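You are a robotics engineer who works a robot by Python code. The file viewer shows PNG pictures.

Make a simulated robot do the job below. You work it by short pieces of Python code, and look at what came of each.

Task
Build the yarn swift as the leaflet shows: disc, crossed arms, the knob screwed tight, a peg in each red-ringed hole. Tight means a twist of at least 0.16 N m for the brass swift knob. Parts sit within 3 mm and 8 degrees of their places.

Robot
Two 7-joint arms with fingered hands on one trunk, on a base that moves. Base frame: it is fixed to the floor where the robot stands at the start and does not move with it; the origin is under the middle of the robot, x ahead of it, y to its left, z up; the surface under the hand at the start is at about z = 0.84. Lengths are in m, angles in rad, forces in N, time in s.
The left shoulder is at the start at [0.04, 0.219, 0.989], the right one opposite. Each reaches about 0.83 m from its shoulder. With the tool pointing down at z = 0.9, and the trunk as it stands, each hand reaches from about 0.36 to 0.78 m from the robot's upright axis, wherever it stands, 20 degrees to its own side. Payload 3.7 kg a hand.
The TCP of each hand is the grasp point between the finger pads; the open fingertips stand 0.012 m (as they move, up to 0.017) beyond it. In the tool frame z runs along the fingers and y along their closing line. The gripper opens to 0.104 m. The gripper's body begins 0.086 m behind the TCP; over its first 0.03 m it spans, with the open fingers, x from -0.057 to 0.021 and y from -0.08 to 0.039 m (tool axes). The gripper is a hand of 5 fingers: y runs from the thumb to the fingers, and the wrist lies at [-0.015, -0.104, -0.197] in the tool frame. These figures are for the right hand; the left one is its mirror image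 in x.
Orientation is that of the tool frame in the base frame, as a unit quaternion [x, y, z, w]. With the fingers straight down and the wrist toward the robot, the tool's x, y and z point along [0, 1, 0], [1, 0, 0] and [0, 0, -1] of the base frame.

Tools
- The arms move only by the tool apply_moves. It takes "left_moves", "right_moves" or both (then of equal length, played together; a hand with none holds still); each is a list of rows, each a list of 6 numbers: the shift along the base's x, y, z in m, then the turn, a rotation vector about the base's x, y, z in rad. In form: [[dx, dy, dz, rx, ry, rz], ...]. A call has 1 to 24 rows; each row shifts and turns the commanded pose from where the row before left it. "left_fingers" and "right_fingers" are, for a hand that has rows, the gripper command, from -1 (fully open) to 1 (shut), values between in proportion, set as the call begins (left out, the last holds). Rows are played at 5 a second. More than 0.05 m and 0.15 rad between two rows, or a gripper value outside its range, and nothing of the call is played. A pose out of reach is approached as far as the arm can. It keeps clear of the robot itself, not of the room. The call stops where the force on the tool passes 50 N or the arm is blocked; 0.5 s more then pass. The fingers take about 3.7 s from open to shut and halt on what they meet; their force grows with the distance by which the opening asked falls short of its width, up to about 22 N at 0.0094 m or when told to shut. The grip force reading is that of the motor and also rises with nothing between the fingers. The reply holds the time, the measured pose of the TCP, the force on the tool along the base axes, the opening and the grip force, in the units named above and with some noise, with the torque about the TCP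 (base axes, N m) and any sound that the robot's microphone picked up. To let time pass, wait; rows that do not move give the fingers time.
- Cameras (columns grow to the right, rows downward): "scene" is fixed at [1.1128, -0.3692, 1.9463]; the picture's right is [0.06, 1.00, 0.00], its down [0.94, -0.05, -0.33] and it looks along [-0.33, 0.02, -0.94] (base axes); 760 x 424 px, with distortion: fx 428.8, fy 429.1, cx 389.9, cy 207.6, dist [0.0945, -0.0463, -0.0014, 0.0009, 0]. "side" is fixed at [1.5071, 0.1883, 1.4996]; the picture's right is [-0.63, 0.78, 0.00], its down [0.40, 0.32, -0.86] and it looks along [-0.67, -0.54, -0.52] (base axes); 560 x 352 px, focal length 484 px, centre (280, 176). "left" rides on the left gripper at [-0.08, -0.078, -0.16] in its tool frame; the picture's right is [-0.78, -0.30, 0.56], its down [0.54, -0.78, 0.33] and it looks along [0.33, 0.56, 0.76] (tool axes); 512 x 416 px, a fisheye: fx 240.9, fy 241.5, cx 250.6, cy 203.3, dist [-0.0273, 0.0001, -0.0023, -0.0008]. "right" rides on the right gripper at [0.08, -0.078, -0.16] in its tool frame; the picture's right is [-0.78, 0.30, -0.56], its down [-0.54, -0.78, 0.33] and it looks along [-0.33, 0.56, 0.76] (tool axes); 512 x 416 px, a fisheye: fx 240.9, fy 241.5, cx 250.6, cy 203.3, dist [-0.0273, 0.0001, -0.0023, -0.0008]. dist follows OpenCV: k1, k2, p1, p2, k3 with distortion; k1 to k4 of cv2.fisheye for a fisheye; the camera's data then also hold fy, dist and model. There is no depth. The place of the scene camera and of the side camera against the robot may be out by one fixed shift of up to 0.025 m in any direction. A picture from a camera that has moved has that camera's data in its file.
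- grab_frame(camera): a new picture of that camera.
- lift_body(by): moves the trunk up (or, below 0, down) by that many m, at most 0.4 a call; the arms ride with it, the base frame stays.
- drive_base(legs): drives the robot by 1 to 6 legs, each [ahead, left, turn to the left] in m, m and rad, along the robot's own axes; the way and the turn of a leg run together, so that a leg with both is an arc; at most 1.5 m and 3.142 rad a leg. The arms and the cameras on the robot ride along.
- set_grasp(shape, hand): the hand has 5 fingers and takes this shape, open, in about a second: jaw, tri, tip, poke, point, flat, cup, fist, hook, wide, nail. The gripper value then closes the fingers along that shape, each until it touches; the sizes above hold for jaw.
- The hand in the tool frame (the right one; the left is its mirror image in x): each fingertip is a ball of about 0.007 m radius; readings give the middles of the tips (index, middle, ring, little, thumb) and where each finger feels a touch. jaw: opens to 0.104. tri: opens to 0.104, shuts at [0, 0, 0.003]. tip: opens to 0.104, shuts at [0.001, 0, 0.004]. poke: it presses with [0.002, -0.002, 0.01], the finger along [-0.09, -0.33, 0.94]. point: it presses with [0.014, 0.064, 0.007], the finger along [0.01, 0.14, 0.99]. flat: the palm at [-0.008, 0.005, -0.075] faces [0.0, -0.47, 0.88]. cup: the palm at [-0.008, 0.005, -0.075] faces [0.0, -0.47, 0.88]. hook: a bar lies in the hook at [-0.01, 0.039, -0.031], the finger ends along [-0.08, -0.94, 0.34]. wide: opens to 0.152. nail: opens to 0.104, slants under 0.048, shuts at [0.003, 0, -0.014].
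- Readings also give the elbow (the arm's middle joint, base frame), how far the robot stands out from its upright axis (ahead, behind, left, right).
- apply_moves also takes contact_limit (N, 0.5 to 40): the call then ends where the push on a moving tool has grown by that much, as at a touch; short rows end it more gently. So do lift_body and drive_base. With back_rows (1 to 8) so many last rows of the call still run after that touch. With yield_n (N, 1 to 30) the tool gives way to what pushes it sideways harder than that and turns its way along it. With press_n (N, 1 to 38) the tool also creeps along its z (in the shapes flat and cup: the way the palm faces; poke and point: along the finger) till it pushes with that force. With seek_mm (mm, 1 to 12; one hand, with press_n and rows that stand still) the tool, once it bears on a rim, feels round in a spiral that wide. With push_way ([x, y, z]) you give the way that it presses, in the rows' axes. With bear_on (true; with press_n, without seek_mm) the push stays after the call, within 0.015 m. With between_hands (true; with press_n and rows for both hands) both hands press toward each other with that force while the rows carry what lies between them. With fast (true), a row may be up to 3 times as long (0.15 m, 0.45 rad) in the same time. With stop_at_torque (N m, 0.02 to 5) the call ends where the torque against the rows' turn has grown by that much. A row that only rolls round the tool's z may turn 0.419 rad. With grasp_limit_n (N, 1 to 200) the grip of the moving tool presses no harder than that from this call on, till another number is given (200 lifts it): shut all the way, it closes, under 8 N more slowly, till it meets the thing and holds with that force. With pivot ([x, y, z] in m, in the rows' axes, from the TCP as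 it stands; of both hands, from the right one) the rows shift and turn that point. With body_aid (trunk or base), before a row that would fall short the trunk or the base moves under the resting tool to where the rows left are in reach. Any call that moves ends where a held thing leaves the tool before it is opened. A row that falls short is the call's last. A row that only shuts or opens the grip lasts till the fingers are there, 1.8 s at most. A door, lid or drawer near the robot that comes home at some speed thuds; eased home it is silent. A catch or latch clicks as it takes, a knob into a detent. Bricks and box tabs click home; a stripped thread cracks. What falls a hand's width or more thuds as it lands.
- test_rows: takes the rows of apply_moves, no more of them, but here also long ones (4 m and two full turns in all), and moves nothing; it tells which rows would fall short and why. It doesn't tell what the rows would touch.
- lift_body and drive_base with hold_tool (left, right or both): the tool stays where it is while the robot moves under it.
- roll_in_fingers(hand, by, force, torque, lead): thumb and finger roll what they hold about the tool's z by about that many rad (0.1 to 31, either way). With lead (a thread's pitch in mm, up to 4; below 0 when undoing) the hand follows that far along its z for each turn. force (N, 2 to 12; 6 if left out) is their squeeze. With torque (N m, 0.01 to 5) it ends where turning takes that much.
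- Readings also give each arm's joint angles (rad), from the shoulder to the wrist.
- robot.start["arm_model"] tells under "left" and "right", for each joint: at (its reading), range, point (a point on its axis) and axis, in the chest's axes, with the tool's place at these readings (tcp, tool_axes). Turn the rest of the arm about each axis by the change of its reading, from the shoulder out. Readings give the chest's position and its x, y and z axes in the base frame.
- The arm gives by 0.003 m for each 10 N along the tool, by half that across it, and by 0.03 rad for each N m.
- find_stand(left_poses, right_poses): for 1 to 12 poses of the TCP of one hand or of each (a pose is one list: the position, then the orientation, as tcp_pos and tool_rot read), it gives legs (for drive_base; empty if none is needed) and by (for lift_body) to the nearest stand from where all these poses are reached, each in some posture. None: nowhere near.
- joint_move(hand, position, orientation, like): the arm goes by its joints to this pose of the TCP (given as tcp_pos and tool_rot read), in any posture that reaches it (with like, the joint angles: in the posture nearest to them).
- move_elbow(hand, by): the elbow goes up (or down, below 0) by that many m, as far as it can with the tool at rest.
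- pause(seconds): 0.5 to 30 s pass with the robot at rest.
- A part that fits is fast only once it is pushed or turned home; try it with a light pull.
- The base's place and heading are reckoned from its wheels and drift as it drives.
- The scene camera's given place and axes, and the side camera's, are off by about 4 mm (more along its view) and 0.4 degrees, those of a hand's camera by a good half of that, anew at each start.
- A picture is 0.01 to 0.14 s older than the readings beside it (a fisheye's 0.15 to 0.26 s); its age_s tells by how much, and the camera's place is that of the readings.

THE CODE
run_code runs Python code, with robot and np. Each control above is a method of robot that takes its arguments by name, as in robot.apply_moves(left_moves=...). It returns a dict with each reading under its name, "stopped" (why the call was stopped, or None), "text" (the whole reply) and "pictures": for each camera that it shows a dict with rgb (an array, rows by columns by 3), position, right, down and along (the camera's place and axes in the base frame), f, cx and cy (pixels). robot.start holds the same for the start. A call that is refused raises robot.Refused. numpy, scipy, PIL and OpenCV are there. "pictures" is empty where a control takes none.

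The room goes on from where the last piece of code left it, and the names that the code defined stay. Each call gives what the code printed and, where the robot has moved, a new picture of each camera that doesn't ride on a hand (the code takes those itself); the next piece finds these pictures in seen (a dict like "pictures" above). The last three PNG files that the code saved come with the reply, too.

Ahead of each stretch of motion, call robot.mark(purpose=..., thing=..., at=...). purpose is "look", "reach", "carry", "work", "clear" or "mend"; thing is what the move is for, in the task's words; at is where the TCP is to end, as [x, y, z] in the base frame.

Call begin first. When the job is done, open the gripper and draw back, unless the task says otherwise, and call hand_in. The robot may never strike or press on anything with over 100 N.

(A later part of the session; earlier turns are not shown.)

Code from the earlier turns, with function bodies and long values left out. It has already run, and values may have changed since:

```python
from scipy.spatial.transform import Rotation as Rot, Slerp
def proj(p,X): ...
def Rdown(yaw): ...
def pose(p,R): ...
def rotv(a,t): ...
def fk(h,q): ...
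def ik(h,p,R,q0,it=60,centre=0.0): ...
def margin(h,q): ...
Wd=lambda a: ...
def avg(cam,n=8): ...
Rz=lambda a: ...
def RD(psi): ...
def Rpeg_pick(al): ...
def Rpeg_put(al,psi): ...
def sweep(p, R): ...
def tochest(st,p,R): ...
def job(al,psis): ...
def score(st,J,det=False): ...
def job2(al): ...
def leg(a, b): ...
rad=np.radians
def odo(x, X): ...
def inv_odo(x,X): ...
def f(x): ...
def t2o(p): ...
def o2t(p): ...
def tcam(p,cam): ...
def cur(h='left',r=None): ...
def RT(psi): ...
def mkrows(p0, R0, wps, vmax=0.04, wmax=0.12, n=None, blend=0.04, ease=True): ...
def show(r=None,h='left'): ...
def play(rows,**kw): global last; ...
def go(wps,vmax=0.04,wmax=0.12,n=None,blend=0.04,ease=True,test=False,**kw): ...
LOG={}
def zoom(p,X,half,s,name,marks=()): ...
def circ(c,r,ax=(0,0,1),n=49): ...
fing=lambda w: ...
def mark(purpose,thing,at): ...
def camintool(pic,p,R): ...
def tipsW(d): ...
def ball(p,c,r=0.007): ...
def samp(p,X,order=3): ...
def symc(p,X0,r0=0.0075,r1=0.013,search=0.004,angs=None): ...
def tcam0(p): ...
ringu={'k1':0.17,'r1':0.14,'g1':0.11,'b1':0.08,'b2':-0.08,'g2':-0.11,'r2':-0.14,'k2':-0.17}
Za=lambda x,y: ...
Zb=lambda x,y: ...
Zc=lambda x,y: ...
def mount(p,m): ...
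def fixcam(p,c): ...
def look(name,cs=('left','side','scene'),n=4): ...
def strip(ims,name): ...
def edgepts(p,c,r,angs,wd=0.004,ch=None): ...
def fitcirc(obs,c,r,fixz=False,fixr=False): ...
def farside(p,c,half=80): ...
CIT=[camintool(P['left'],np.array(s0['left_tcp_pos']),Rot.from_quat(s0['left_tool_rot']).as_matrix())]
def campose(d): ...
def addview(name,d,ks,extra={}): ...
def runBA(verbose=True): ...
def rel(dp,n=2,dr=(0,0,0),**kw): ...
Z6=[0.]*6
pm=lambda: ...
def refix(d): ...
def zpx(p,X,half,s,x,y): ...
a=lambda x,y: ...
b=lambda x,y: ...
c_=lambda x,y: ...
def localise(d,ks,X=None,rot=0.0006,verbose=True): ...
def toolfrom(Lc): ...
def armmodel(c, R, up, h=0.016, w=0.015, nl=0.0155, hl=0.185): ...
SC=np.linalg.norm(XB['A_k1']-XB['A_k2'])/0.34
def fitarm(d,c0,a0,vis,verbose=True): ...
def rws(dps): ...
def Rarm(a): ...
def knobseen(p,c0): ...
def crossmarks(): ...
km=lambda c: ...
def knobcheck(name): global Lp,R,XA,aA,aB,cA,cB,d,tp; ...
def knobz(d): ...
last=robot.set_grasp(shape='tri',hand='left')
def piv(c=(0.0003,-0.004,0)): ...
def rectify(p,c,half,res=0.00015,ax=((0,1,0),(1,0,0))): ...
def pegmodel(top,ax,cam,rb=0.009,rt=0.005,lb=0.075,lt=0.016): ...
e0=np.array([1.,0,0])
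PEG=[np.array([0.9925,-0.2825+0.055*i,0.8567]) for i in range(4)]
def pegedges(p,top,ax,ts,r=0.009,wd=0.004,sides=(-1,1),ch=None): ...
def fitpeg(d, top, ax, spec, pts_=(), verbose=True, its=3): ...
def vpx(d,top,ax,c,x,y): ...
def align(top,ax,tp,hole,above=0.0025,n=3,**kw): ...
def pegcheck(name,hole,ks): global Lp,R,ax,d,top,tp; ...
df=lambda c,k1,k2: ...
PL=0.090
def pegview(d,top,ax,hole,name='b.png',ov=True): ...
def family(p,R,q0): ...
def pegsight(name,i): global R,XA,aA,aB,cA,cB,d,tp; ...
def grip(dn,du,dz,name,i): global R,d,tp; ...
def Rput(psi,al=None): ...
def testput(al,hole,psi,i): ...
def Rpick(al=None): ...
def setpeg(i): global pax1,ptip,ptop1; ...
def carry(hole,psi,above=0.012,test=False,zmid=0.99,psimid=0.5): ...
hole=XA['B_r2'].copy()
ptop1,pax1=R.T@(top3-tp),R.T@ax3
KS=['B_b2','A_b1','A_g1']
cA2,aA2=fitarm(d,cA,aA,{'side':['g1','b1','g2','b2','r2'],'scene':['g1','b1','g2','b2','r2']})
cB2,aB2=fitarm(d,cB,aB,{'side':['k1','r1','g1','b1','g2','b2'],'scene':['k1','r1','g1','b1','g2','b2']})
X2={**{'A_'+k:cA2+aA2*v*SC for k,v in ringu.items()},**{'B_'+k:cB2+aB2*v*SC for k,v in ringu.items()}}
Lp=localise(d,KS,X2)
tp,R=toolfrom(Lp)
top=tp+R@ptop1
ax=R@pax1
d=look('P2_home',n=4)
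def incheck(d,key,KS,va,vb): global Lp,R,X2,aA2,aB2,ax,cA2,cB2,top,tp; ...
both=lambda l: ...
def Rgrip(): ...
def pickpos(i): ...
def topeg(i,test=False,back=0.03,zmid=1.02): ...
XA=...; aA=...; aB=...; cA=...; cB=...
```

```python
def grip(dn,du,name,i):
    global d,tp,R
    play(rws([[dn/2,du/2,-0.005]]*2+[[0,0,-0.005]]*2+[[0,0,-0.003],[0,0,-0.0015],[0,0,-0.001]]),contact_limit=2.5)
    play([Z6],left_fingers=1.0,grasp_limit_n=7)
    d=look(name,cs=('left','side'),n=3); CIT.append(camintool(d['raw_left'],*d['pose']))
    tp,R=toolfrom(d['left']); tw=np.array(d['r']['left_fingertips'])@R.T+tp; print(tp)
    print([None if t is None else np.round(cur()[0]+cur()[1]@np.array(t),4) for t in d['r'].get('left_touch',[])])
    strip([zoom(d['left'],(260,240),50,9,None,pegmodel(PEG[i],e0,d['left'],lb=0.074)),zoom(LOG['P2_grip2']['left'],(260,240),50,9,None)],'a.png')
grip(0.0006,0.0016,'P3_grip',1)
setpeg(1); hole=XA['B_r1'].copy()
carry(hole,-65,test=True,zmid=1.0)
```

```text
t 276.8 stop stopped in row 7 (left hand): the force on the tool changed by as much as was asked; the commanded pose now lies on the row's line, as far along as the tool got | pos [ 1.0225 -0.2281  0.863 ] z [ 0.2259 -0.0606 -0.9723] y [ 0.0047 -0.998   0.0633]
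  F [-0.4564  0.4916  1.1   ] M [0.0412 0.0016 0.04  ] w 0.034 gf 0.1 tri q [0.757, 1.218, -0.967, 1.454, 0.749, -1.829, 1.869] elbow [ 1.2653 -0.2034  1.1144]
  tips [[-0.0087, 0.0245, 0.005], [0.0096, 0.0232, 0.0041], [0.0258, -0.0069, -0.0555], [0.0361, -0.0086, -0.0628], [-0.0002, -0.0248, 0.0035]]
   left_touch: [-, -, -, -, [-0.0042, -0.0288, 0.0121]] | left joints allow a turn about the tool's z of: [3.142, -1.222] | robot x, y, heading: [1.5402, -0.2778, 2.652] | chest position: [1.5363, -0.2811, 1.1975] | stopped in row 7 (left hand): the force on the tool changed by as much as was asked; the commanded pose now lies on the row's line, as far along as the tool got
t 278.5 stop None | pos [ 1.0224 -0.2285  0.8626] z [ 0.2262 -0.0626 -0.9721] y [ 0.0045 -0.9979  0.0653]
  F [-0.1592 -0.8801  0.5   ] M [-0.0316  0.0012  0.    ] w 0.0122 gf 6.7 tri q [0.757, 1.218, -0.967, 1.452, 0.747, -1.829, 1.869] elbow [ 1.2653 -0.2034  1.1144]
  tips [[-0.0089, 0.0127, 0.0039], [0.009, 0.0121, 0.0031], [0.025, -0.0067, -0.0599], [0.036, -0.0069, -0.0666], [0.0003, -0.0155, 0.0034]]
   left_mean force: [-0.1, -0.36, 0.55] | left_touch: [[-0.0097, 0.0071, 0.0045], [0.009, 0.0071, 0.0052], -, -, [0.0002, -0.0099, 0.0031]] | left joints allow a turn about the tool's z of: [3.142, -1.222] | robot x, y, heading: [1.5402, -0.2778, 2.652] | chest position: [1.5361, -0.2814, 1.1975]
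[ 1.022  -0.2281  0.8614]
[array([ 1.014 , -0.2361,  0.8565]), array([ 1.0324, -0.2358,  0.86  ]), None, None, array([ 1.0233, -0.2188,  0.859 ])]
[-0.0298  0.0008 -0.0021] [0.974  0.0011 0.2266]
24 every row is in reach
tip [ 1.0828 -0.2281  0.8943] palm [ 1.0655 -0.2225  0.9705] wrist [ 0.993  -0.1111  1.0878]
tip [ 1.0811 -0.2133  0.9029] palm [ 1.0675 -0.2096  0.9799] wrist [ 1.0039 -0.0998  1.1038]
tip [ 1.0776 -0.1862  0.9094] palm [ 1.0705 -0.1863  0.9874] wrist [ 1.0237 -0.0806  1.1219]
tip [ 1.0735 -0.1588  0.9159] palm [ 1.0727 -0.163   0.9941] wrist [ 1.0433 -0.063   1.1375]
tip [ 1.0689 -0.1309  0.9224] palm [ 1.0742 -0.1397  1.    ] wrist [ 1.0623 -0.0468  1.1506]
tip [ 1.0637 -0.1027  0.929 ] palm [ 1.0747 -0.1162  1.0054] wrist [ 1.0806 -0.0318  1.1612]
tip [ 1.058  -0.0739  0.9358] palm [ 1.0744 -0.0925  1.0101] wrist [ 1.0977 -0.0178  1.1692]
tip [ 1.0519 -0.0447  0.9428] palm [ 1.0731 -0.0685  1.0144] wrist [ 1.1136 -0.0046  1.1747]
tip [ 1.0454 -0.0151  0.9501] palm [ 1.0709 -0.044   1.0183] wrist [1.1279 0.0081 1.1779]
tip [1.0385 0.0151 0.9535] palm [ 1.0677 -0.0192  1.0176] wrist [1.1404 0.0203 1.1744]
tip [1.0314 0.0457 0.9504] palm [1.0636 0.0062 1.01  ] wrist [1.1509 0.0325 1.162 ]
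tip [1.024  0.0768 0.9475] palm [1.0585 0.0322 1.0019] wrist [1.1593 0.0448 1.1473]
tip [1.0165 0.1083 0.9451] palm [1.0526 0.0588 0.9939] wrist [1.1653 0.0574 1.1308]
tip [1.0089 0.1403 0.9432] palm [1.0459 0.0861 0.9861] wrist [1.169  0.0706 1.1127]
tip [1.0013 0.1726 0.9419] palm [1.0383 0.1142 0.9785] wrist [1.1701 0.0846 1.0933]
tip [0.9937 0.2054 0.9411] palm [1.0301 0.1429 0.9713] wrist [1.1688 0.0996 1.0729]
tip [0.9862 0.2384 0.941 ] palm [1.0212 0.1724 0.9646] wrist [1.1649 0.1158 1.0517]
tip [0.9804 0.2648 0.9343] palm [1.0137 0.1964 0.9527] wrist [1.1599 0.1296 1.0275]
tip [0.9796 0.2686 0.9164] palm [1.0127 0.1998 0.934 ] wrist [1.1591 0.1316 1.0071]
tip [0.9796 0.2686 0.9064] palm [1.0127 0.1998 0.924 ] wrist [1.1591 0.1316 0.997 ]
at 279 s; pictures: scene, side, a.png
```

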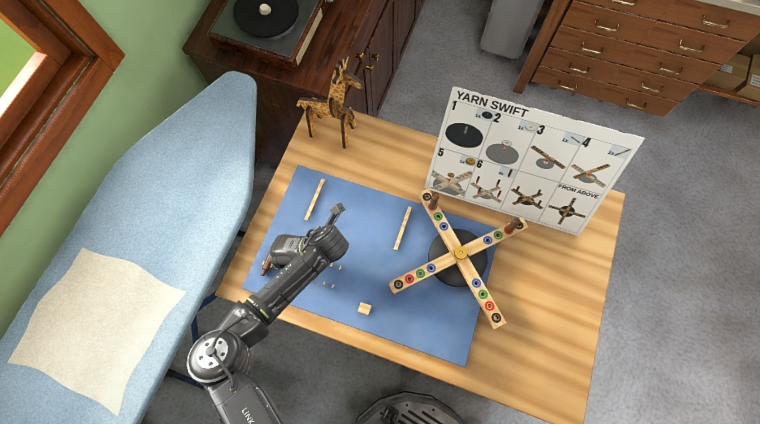

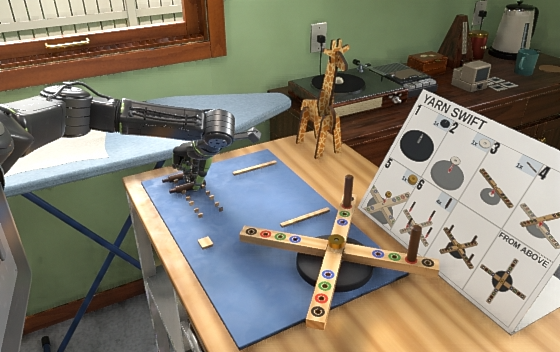

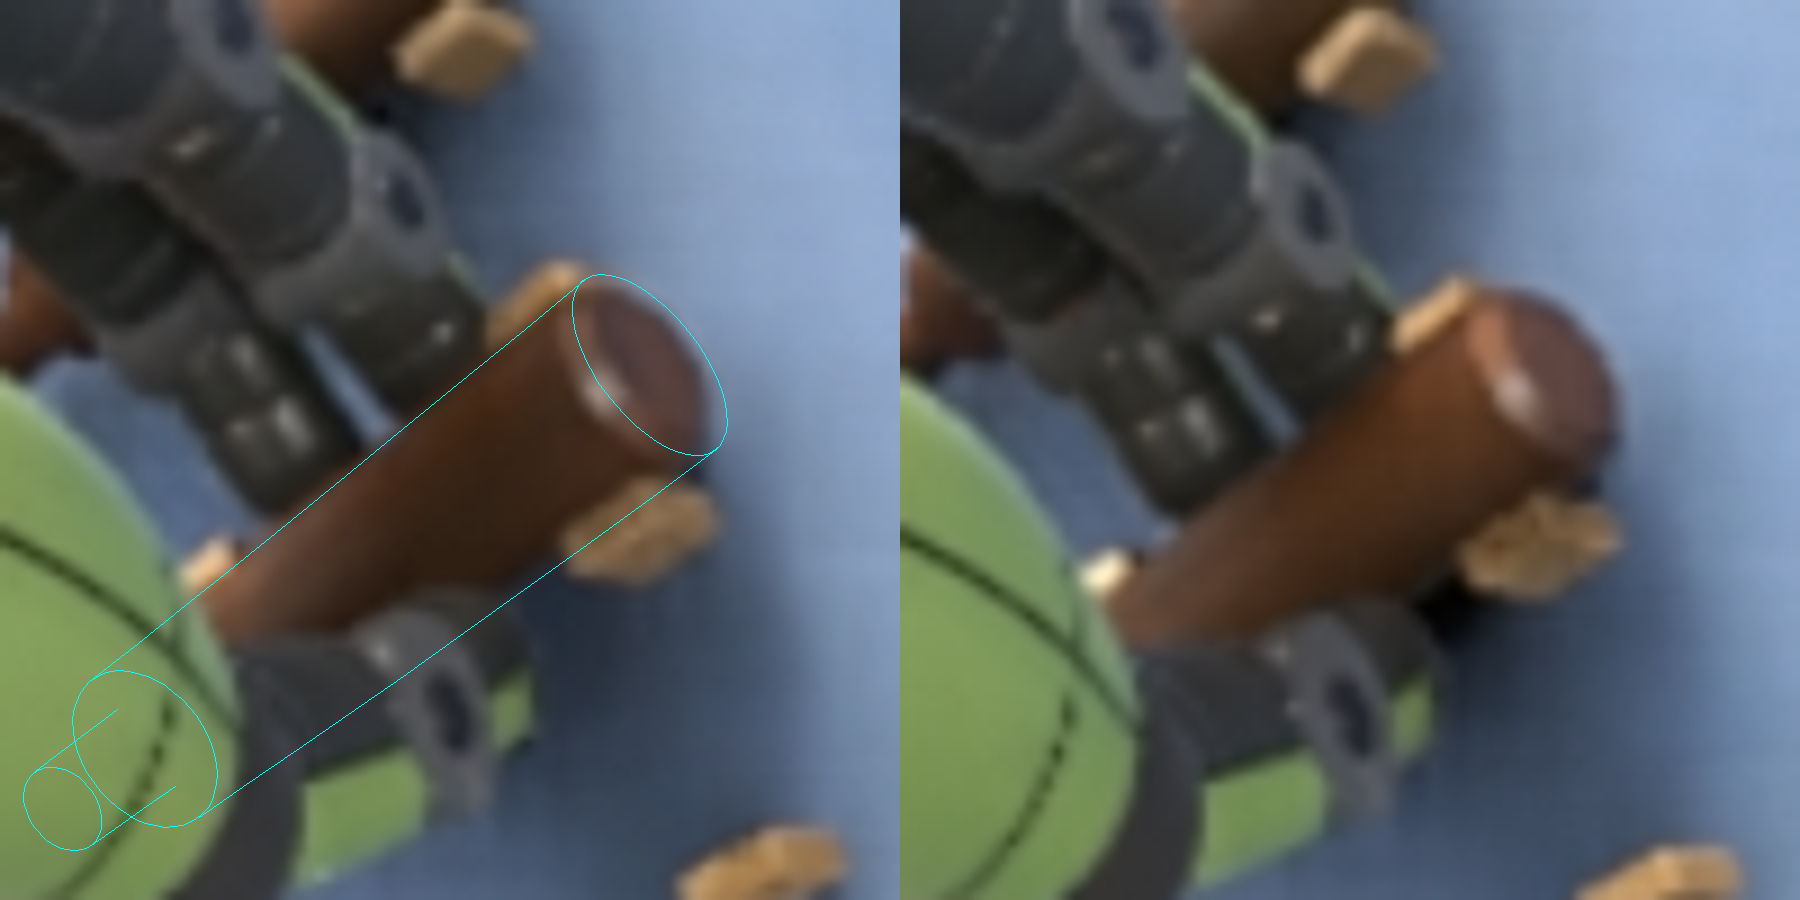

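```python
ptop1=np.array([-0.0296,-0.0008,-0.0015]); ptip=ptop1+pax1*PL
if carry(hole,-65,zmid=1.0):
    d=look('P3_over',n=4); CIT.append(camintool(d['raw_left'],*d['pose']))
    im=zoom(d['left'],(256,208),(256,208),2.5,'a.png',[XA[k][None] for k in XA])
    print({k:np.round(proj(d['left'],XA[k])[0]) for k in XA})
```

```text
24 every row is in reach
t 283.8 stop None | pos [0.9826 0.2639 0.9683] z [-0.4163  0.8799 -0.2292] y [-0.9039 -0.4277  0.0001]
  F [-0.2762  0.2318 -0.3   ] M [-0.0012 -0.0316  0.03  ] w 0.012 gf 7.3 tri q [0.298, 0.803, -0.799, 2.131, -0.4, -0.737, 2.625] elbow [ 1.2942 -0.1311  0.9815]
  tips [[-0.0089, 0.0127, 0.0039], [0.0081, 0.0114, 0.0052], [0.0248, -0.004, -0.0661], [0.0371, -0.0065, -0.0695], [0.0003, -0.0155, 0.0034]]
   left_touch: [[-0.0089, 0.0069, 0.0033], [0.008, 0.0071, 0.0062], -, -, [-0.0003, -0.0111, 0.0039]] | left joints allow a turn about the tool's z of: [0.524, -2.094] | robot x, y, heading: [1.5402, -0.2778, 2.652] | chest position: [1.5354, -0.2806, 1.1974]
a.png origin 0 0 scale 2.5
{'A_k1': array([241., 179.]), 'A_r1': array([230., 178.]), 'A_g1': array([217., 178.]), 'A_b1': array([203., 178.]), 'A_b2': array([ 95., 179.]), 'A_g2': array([ 69., 180.]), 'A_r2': array([ 43., 181.]), 'A_k2': array([ 17., 183.]), 'B_k1': array([226., 309.]), 'B_r1': array([210., 283.]), 'B_g1': array([196., 258.]), 'B_b1': array([183., 234.]), 'B_b2': array([138., 135.]), 'B_g2': array([133., 122.]), 'B_r2': array([128., 111.]), 'B_k2': array([125., 101.])}
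at 284 s; pictures: scene, side, a.png
```

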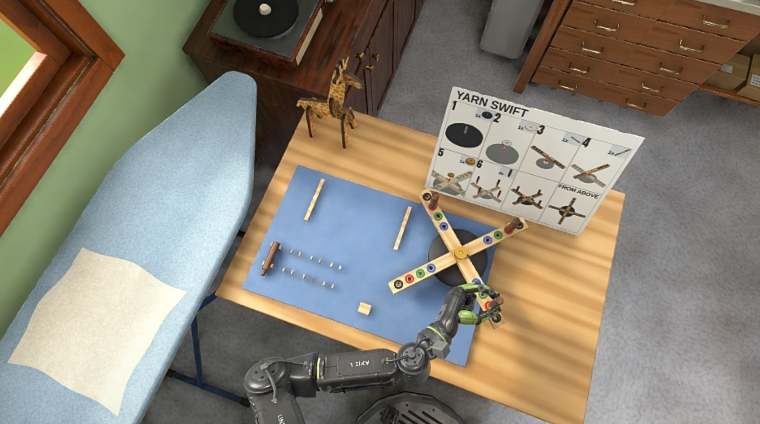

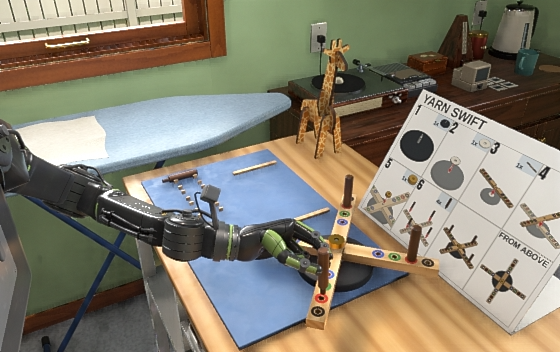

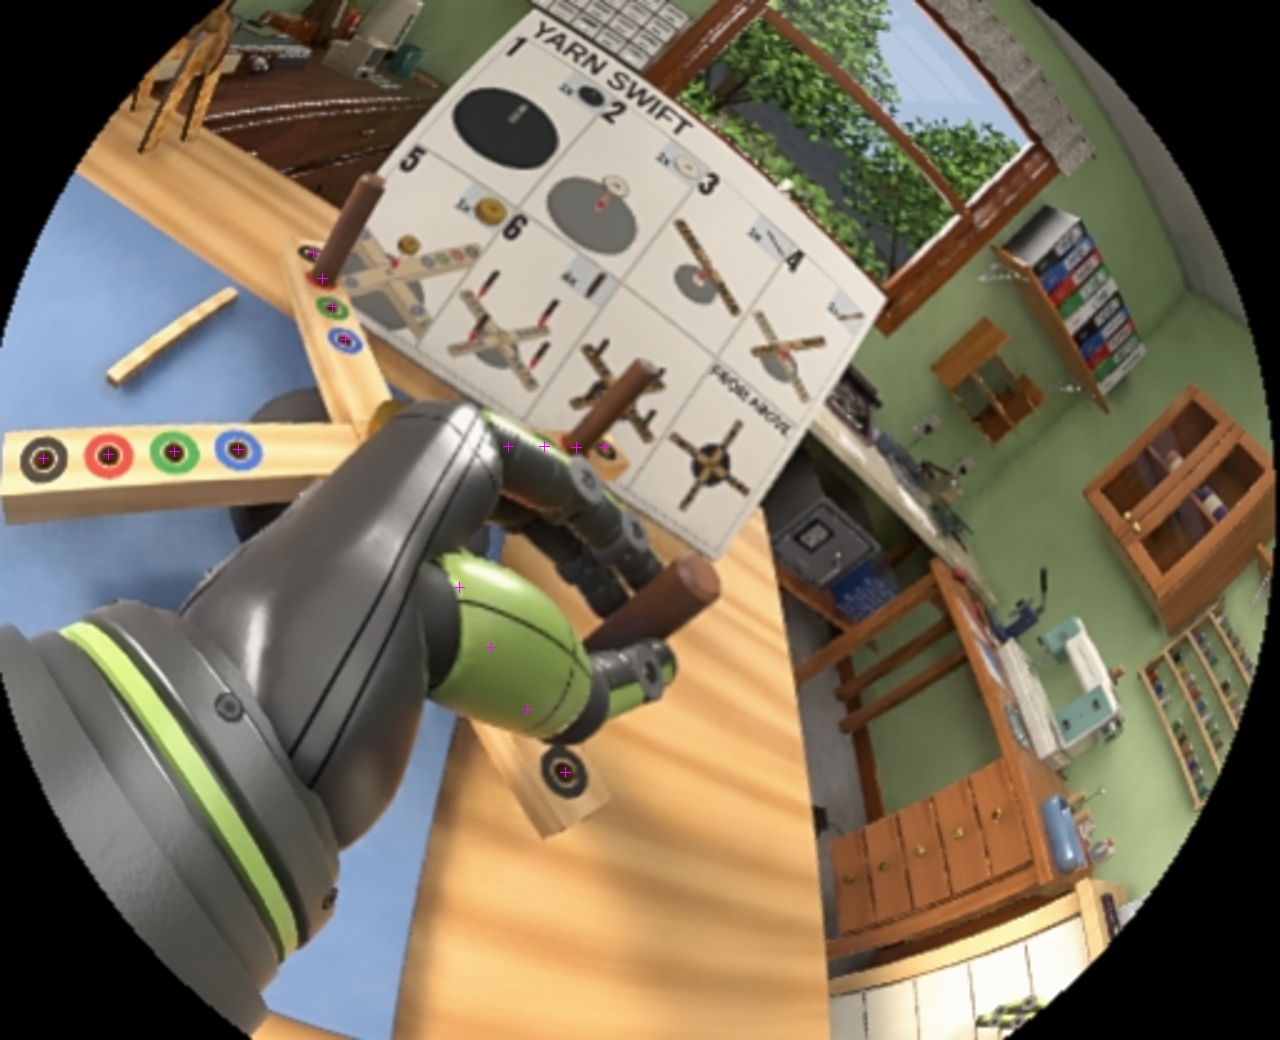

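```python
KS=['A_b2','A_g2','A_r2','B_b2','B_g2']
Lp=localise(d,KS+['B_k1'],XA); tp,R=toolfrom(Lp); top=tp+R@ptop1; ax=R@pax1; print(tp,'pred tip',top+ax*PL-hole,'tilt',np.degrees(ax[:2]))
pegview(d,top,ax,hole);pegview(d,top,ax,hole,'c.png',False)
def edges():
    for c in ('L','side','scene'):
        e=pegedges(d[c],top,ax,np.arange(0.004,0.074,0.004),0.009,0.0035)
        print(c,'-1',np.round(e[e[:,1]<0,2]*1000,1)); print(c,'+1',np.round(e[e[:,1]>0,2]*1000,1))
edges()
```

```text
loc [0.4  0.03 0.67 0.03 0.48 0.15] res 0.25
[0.9825 0.2635 0.9687] pred tip [ 0.0013 -0.0002  0.0135] tilt [-0.0419 -0.2084]
L -1 [-0.8 -0.9 -0.8 -0.8 -0.8 -1.6 -0.6 -0.4 -0.4 -0.7  0.2  0.3  0.5  0.9 -0.2 -3.3  1.5 -2.7]
L +1 [-1.3 -1.4 -1.2 -1.1 -1.  -1.  -0.8 -1.4  1.7  3.3 -2.7 -2.4 -3.   3.3  3.3 -3.2 -0.4  1.7]
side -1 [-0.   0.5 -1.3  0.1 -0.6 -0.3  1.   2.8 -3.1  0.2 -1.1  0.1 -1.7  2.7  2.7  1.7  2.5 -0.2]
side +1 [-2.5  2.6  0.6  0.2  1.9  3.2  2.8  2.6  1.   0.6  1.3  3.3  3.2  0.6  1.7  1.9  1.6  1.4]
scene -1 [-0.2 -0.7 -1.5 -1.5 -1.2 -1.  -0.7 -0.7 -1.  -1.3 -1.9 -2.7  0.4  0.1  0.2  0.3  0.3  0.1]
scene +1 [-1.4 -1.2 -1.1 -1.  -1.  -1.  -1.   1.7 -1.7 -1.8 -1.6 -1.3 -1.2 -1.3 -1.2 -1.  -0.9 -0.6]
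at 284 s; pictures: b.png, c.png
```

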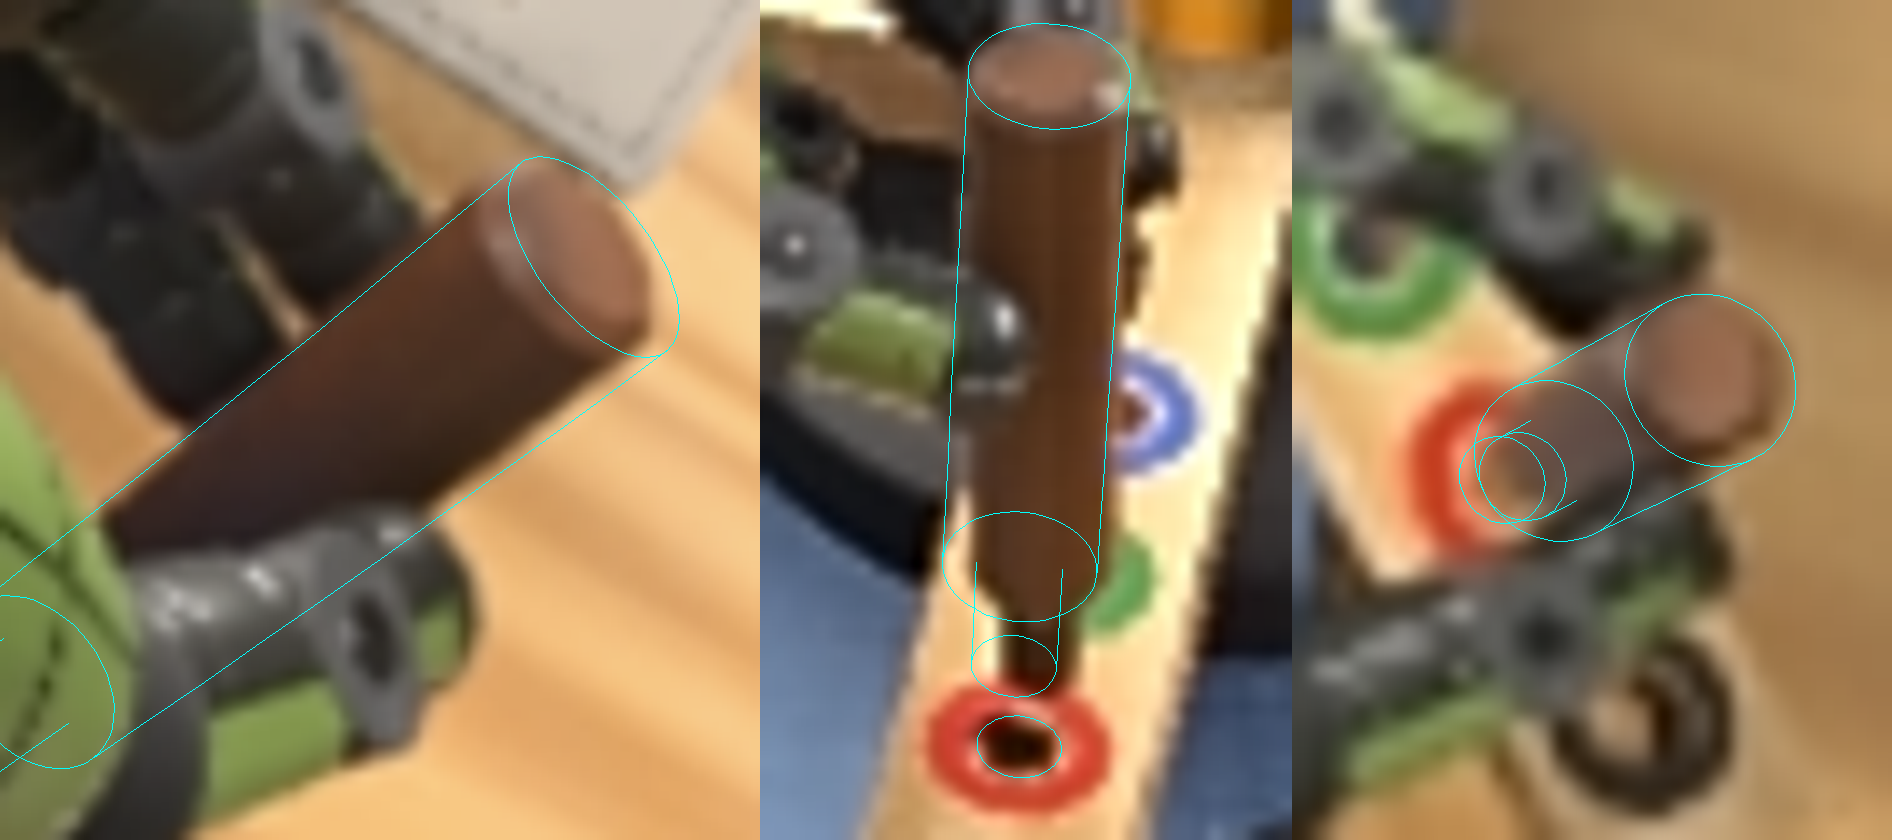

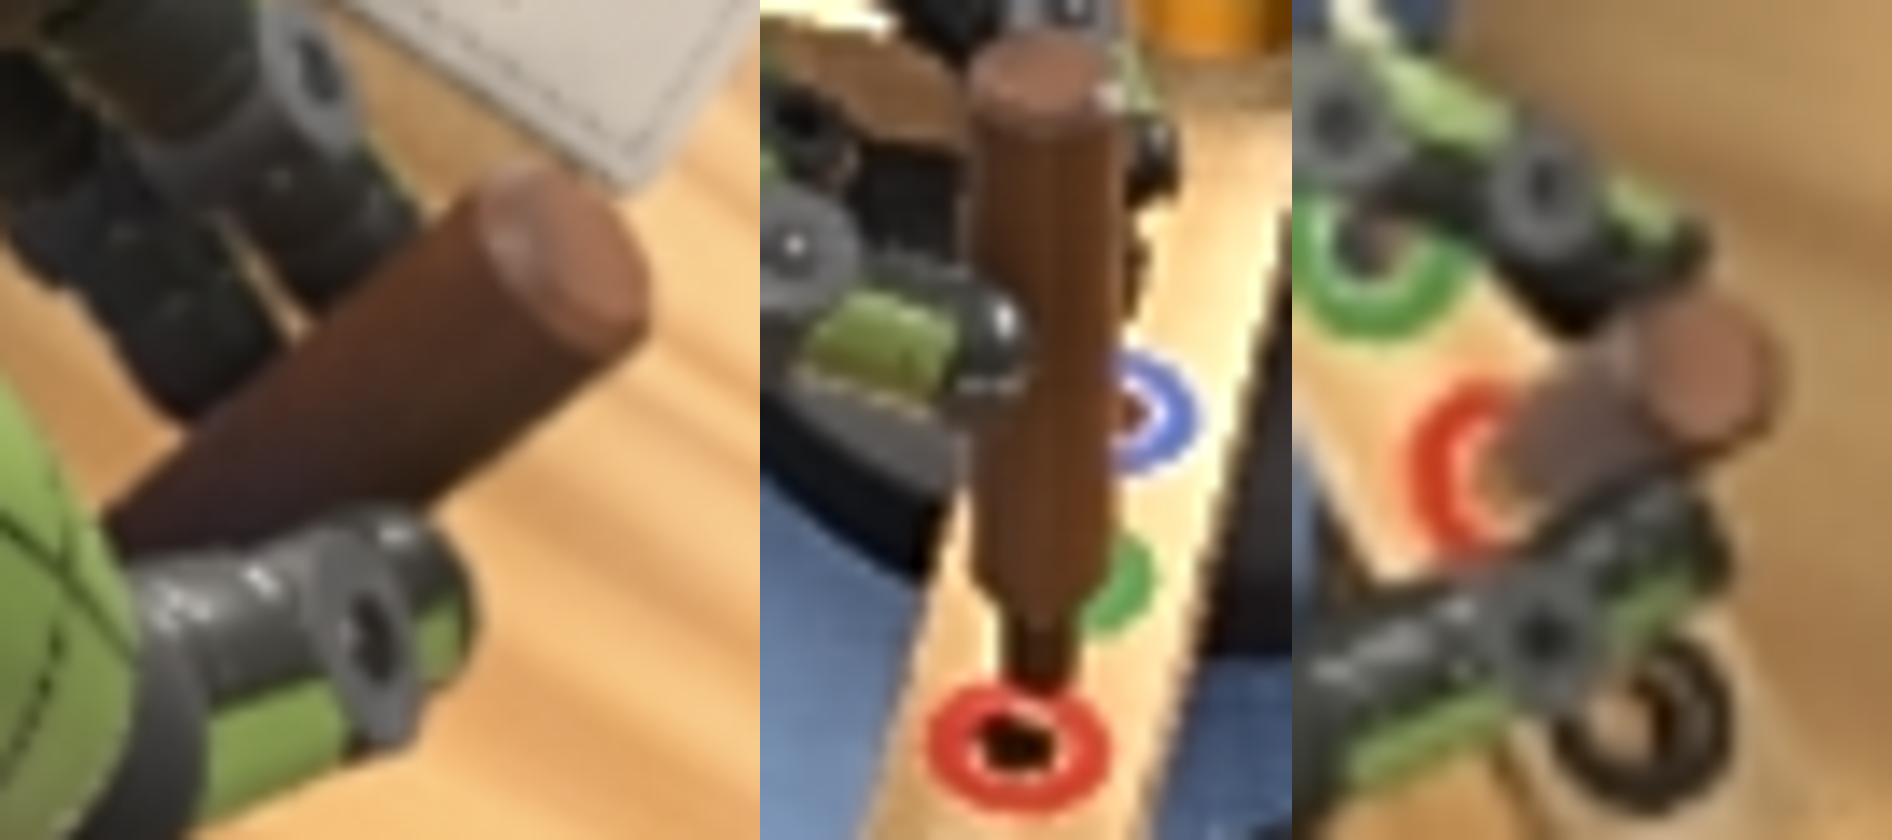

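```python
pp=[('L',0.0,vpx(d,top,ax,'L',578,256),0.25),('side',0.0,vpx(d,top,ax,'side',1046,72),0.25),('scene',0.0,vpx(d,top,ax,'scene',1703,368),0.25),('side',0.083,vpx(d,top,ax,'side',1039,628),0.3)]
spec=[('L',-1,0.004,0.008,0.0087),('L',-1,0.05,0.056,0.0087),('L',1,0.004,0.026,0.0087),('side',1,0.036,0.040,0.0085),('side',-1,0.066,0.072,0.0085),('scene',-1,0.05,0.066,0.0085),('side',1,0.082,0.086,0.0043),('side',-1,0.082,0.086,0.0043)]
top2,ax2=fitpeg(d,top,ax,spec,pp); print(top2+ax2*PL-hole)
pegview(d,top2,ax2,hole)
```

```text
top [0.9805 0.2676 0.9972] tilt deg [-1.07  2.08] tip [0.9788 0.2708 0.9072] +- [0.23 0.22]
[('L', -1, -0.19, 0.09), ('L', -1, 0.14, 0.13), ('L', 1, 0.03, 0.07), ('side', 1, 0.23, 0.15), ('side', -1, -0.51, 1.3), ('scene', -1, -0.69, 1.01), ('side', 1, 0.3, 0.12), ('side', -1, -0.45, 0.01)]
[-0.0008  0.0023  0.0129]
at 284 s; pictures: b.png
```

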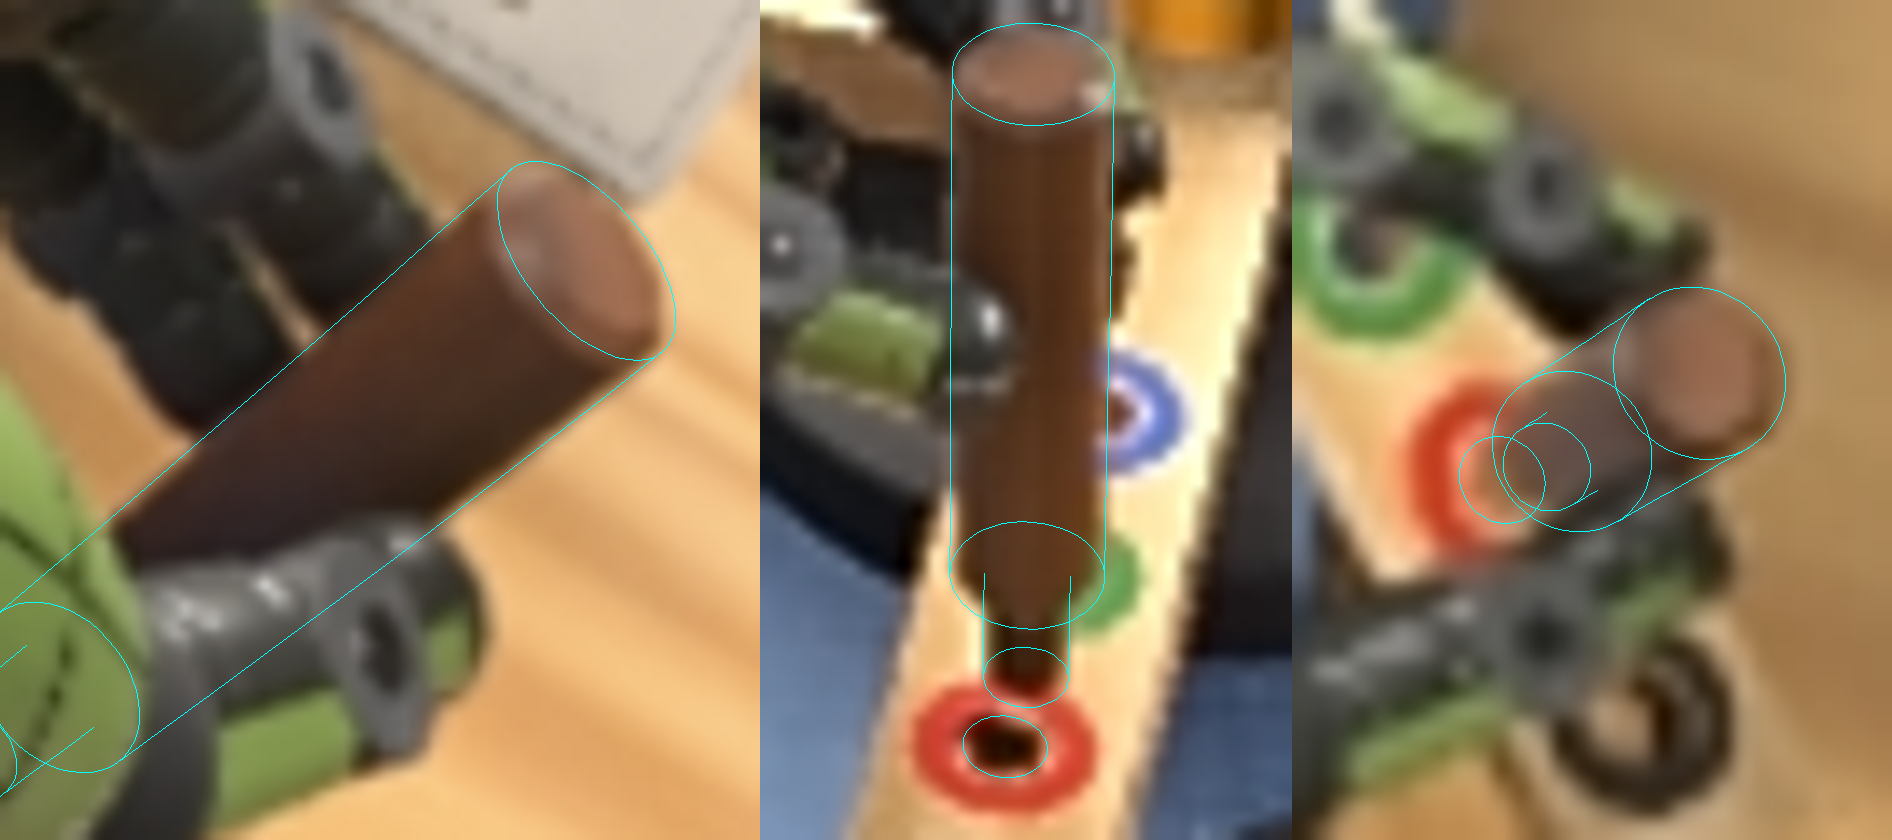

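```python
ptop1,pax1=R.T@(top2-tp),R.T@ax2; ptip=ptop1+pax1*PL; print(ptop1,pax1)
align(top2,ax2,tp,hole)
pegcheck('P3_near',hole,KS)
spec=[('L',-1,0.004,0.008,0.0087),('L',-1,0.05,0.056,0.0087),('L',1,0.004,0.026,0.0087),('side',1,0.08,0.084,0.0043),('side',-1,0.08,0.084,0.0043)]
top2,ax2=fitpeg(d,top,ax,spec,[]); print(top2+ax2*PL-hole)
```

```text
[-0.0287  0.0001 -0.0021] [0.9631 0.0002 0.269 ]
dp [-0.0004 -0.     -0.0101] dr [-0.0363 -0.0187 -0.    ]
t 284.8 stop None | pos [0.9804 0.2637 0.9573] z [-0.4141  0.8719 -0.2613] y [-0.9035 -0.4286  0.0019]
  F [-0.3277 -0.3043 -0.6   ] M [ 0.0288  0.0084 -0.03  ] w 0.012 gf 7.1 tri q [0.309, 0.801, -0.817, 2.117, -0.384, -0.749, 2.595] elbow [ 1.2947 -0.13    0.9798]
  tips [[-0.0089, 0.0127, 0.0039], [0.0081, 0.0114, 0.0052], [0.0248, -0.004, -0.0661], [0.0371, -0.0065, -0.0695], [0.0003, -0.0155, 0.0034]]
   left_touch: [[-0.0085, 0.007, 0.0046], [0.0074, 0.0072, 0.006], -, -, [-0.0003, -0.0107, 0.0038]] | left joints allow a turn about the tool's z of: [0.524, -2.094] | robot x, y, heading: [1.5402, -0.2778, 2.652] | chest position: [1.5354, -0.2805, 1.1973]
loc [0.61 0.24 1.64 0.02 0.22 0.08] res 0.12
[0.9819 0.2641 0.9598] pred tip [-0.0007  0.0009  0.0038] tilt [-0.4222  0.2724]
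top [0.9811 0.2678 0.9881] tilt deg [-1.63  1.49] tip [0.9785 0.2702 0.8982] +- [0.27 0.28]
[('L', -1, -0.62, 0.97), ('L', -1, 0.05, 0.25), ('L', 1, 0.01, 0.06), ('side', 1, 0.3, 0.46), ('side', -1, -0.13, 0.02)]
[-0.0011  0.0016  0.0038]
at 285 s; pictures: scene, side, b.png, c.png
```

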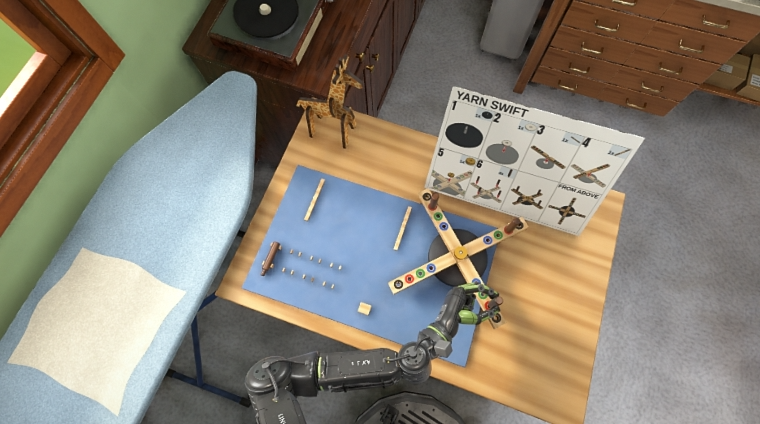

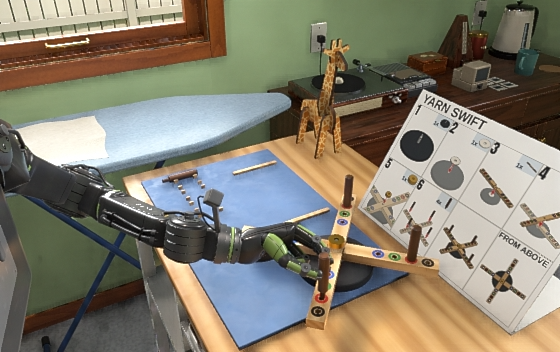

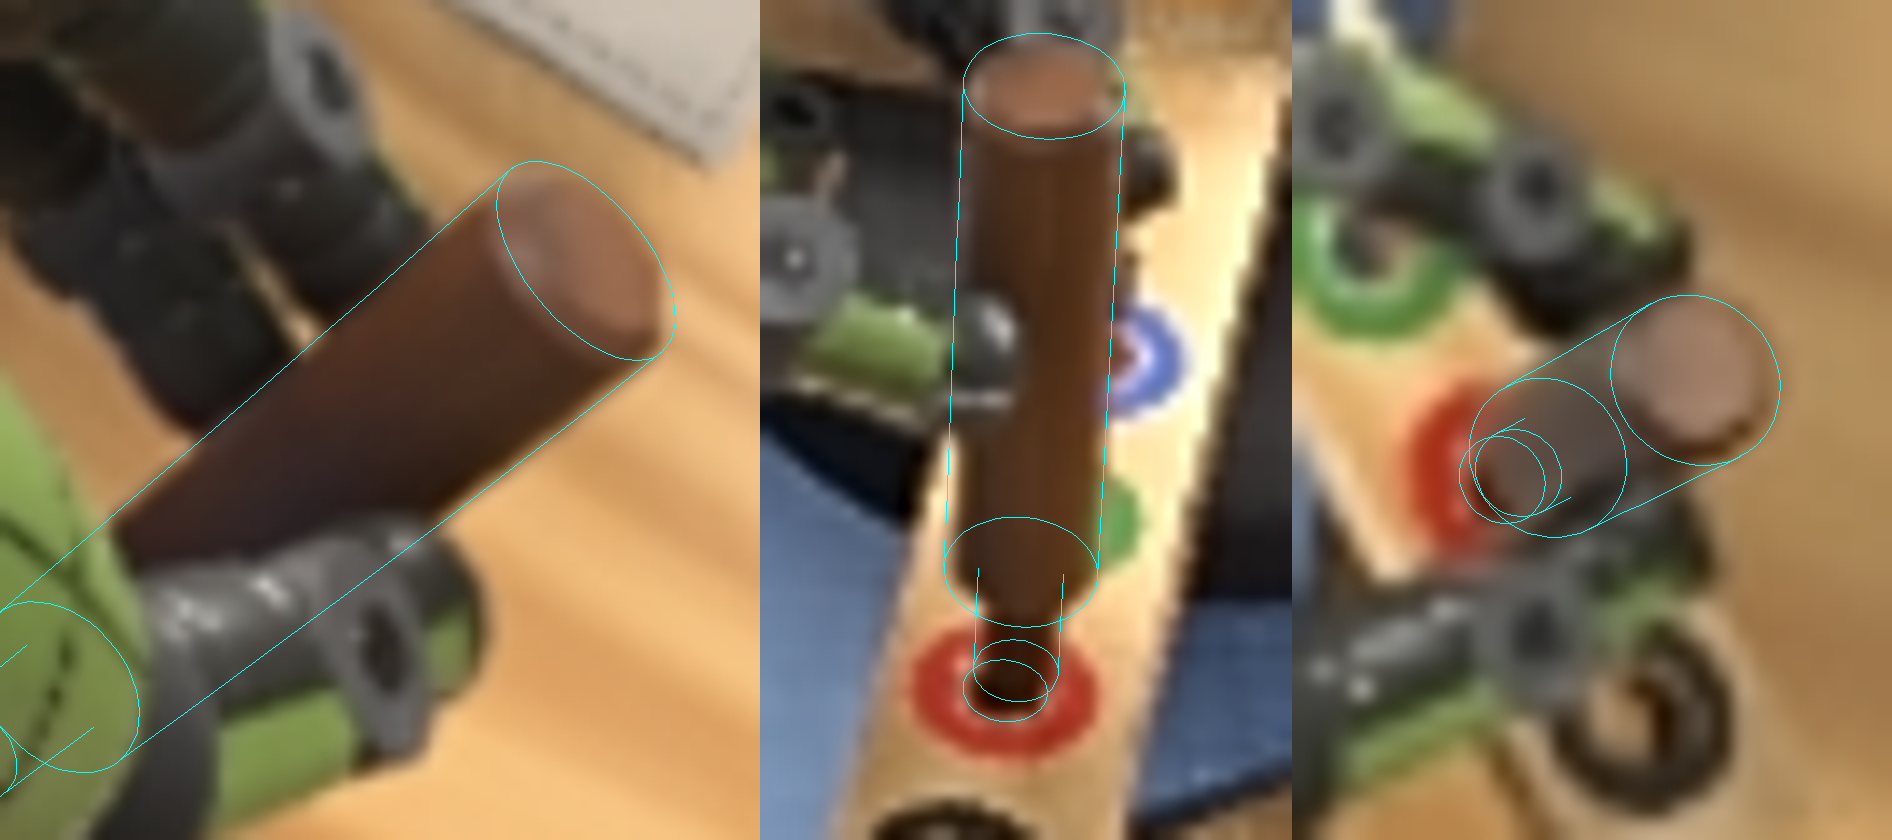

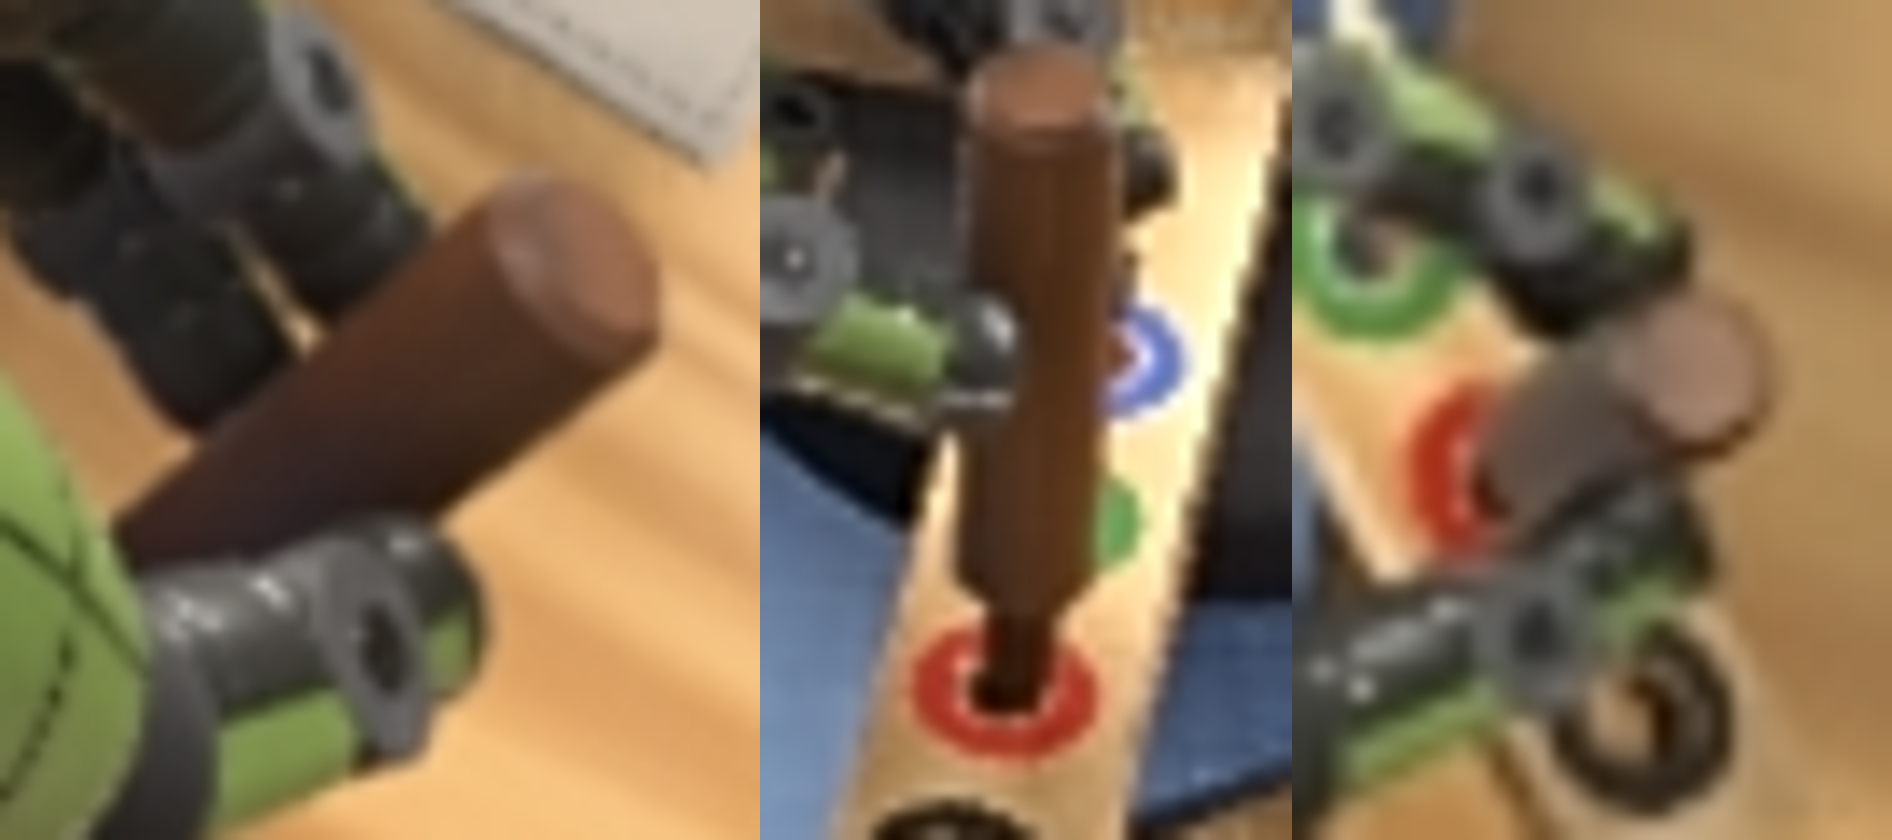

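```python
play(rws([[0.0009,-0.0012,-0.0015]]+[[0,0,-0.003]]*6+[[0,0,-0.0015],[0,0,-0.001]]),contact_limit=4)
d=look('P3_in',n=4)
incheck(d,'B_r1',KS,both(['g1','b1']) | {'scene':['g1','b1','g2','b2','r2','k2']},{'side':['k1','g2','b2'],'scene':['g2','b2']})
```

```text
t 287.0 stop None | pos [0.9812 0.2627 0.936 ] z [-0.4141  0.8719 -0.2613] y [-0.9035 -0.4286  0.0019]
  F [-0.0398 -0.22    1.3   ] M [ 0.0344 -0.0108  0.02  ] w 0.012 gf 7.0 tri q [0.251, 0.773, -0.798, 2.066, -0.459, -0.691, 2.627] elbow [ 1.3021 -0.127   0.9726]
  tips [[-0.0089, 0.0127, 0.0039], [0.0081, 0.0114, 0.0052], [0.0248, -0.004, -0.0661], [0.0371, -0.0065, -0.0695], [0.0003, -0.0155, 0.0034]]
   left_touch: [[-0.0088, 0.0073, 0.0046], [0.0079, 0.0073, 0.0058], -, -, [-0.0005, -0.011, 0.0032]] | left joints allow a turn about the tool's z of: [0.524, -2.269] | robot x, y, heading: [1.5402, -0.2778, 2.652] | chest position: [1.5355, -0.2806, 1.1973]
arm centre [0.881  0.1693 0.8941] yaw 134.77 pitch 0.02 res 0.11 0.04
arm centre [0.8816 0.1691 0.8949] yaw 45.12 pitch -1.94 res 0.04 0.03
loc [-8.54 -6.03 -8.36  0.04 -0.25  0.38] res 3.41
[0.9735 0.2561 0.9269] pred top [-0.009  -0.0071  0.065 ] tilt [-0.3415  0.2852] [0.9801 0.2681 0.8902]
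at 287 s; pictures: scene, side, b.png, c.png
```

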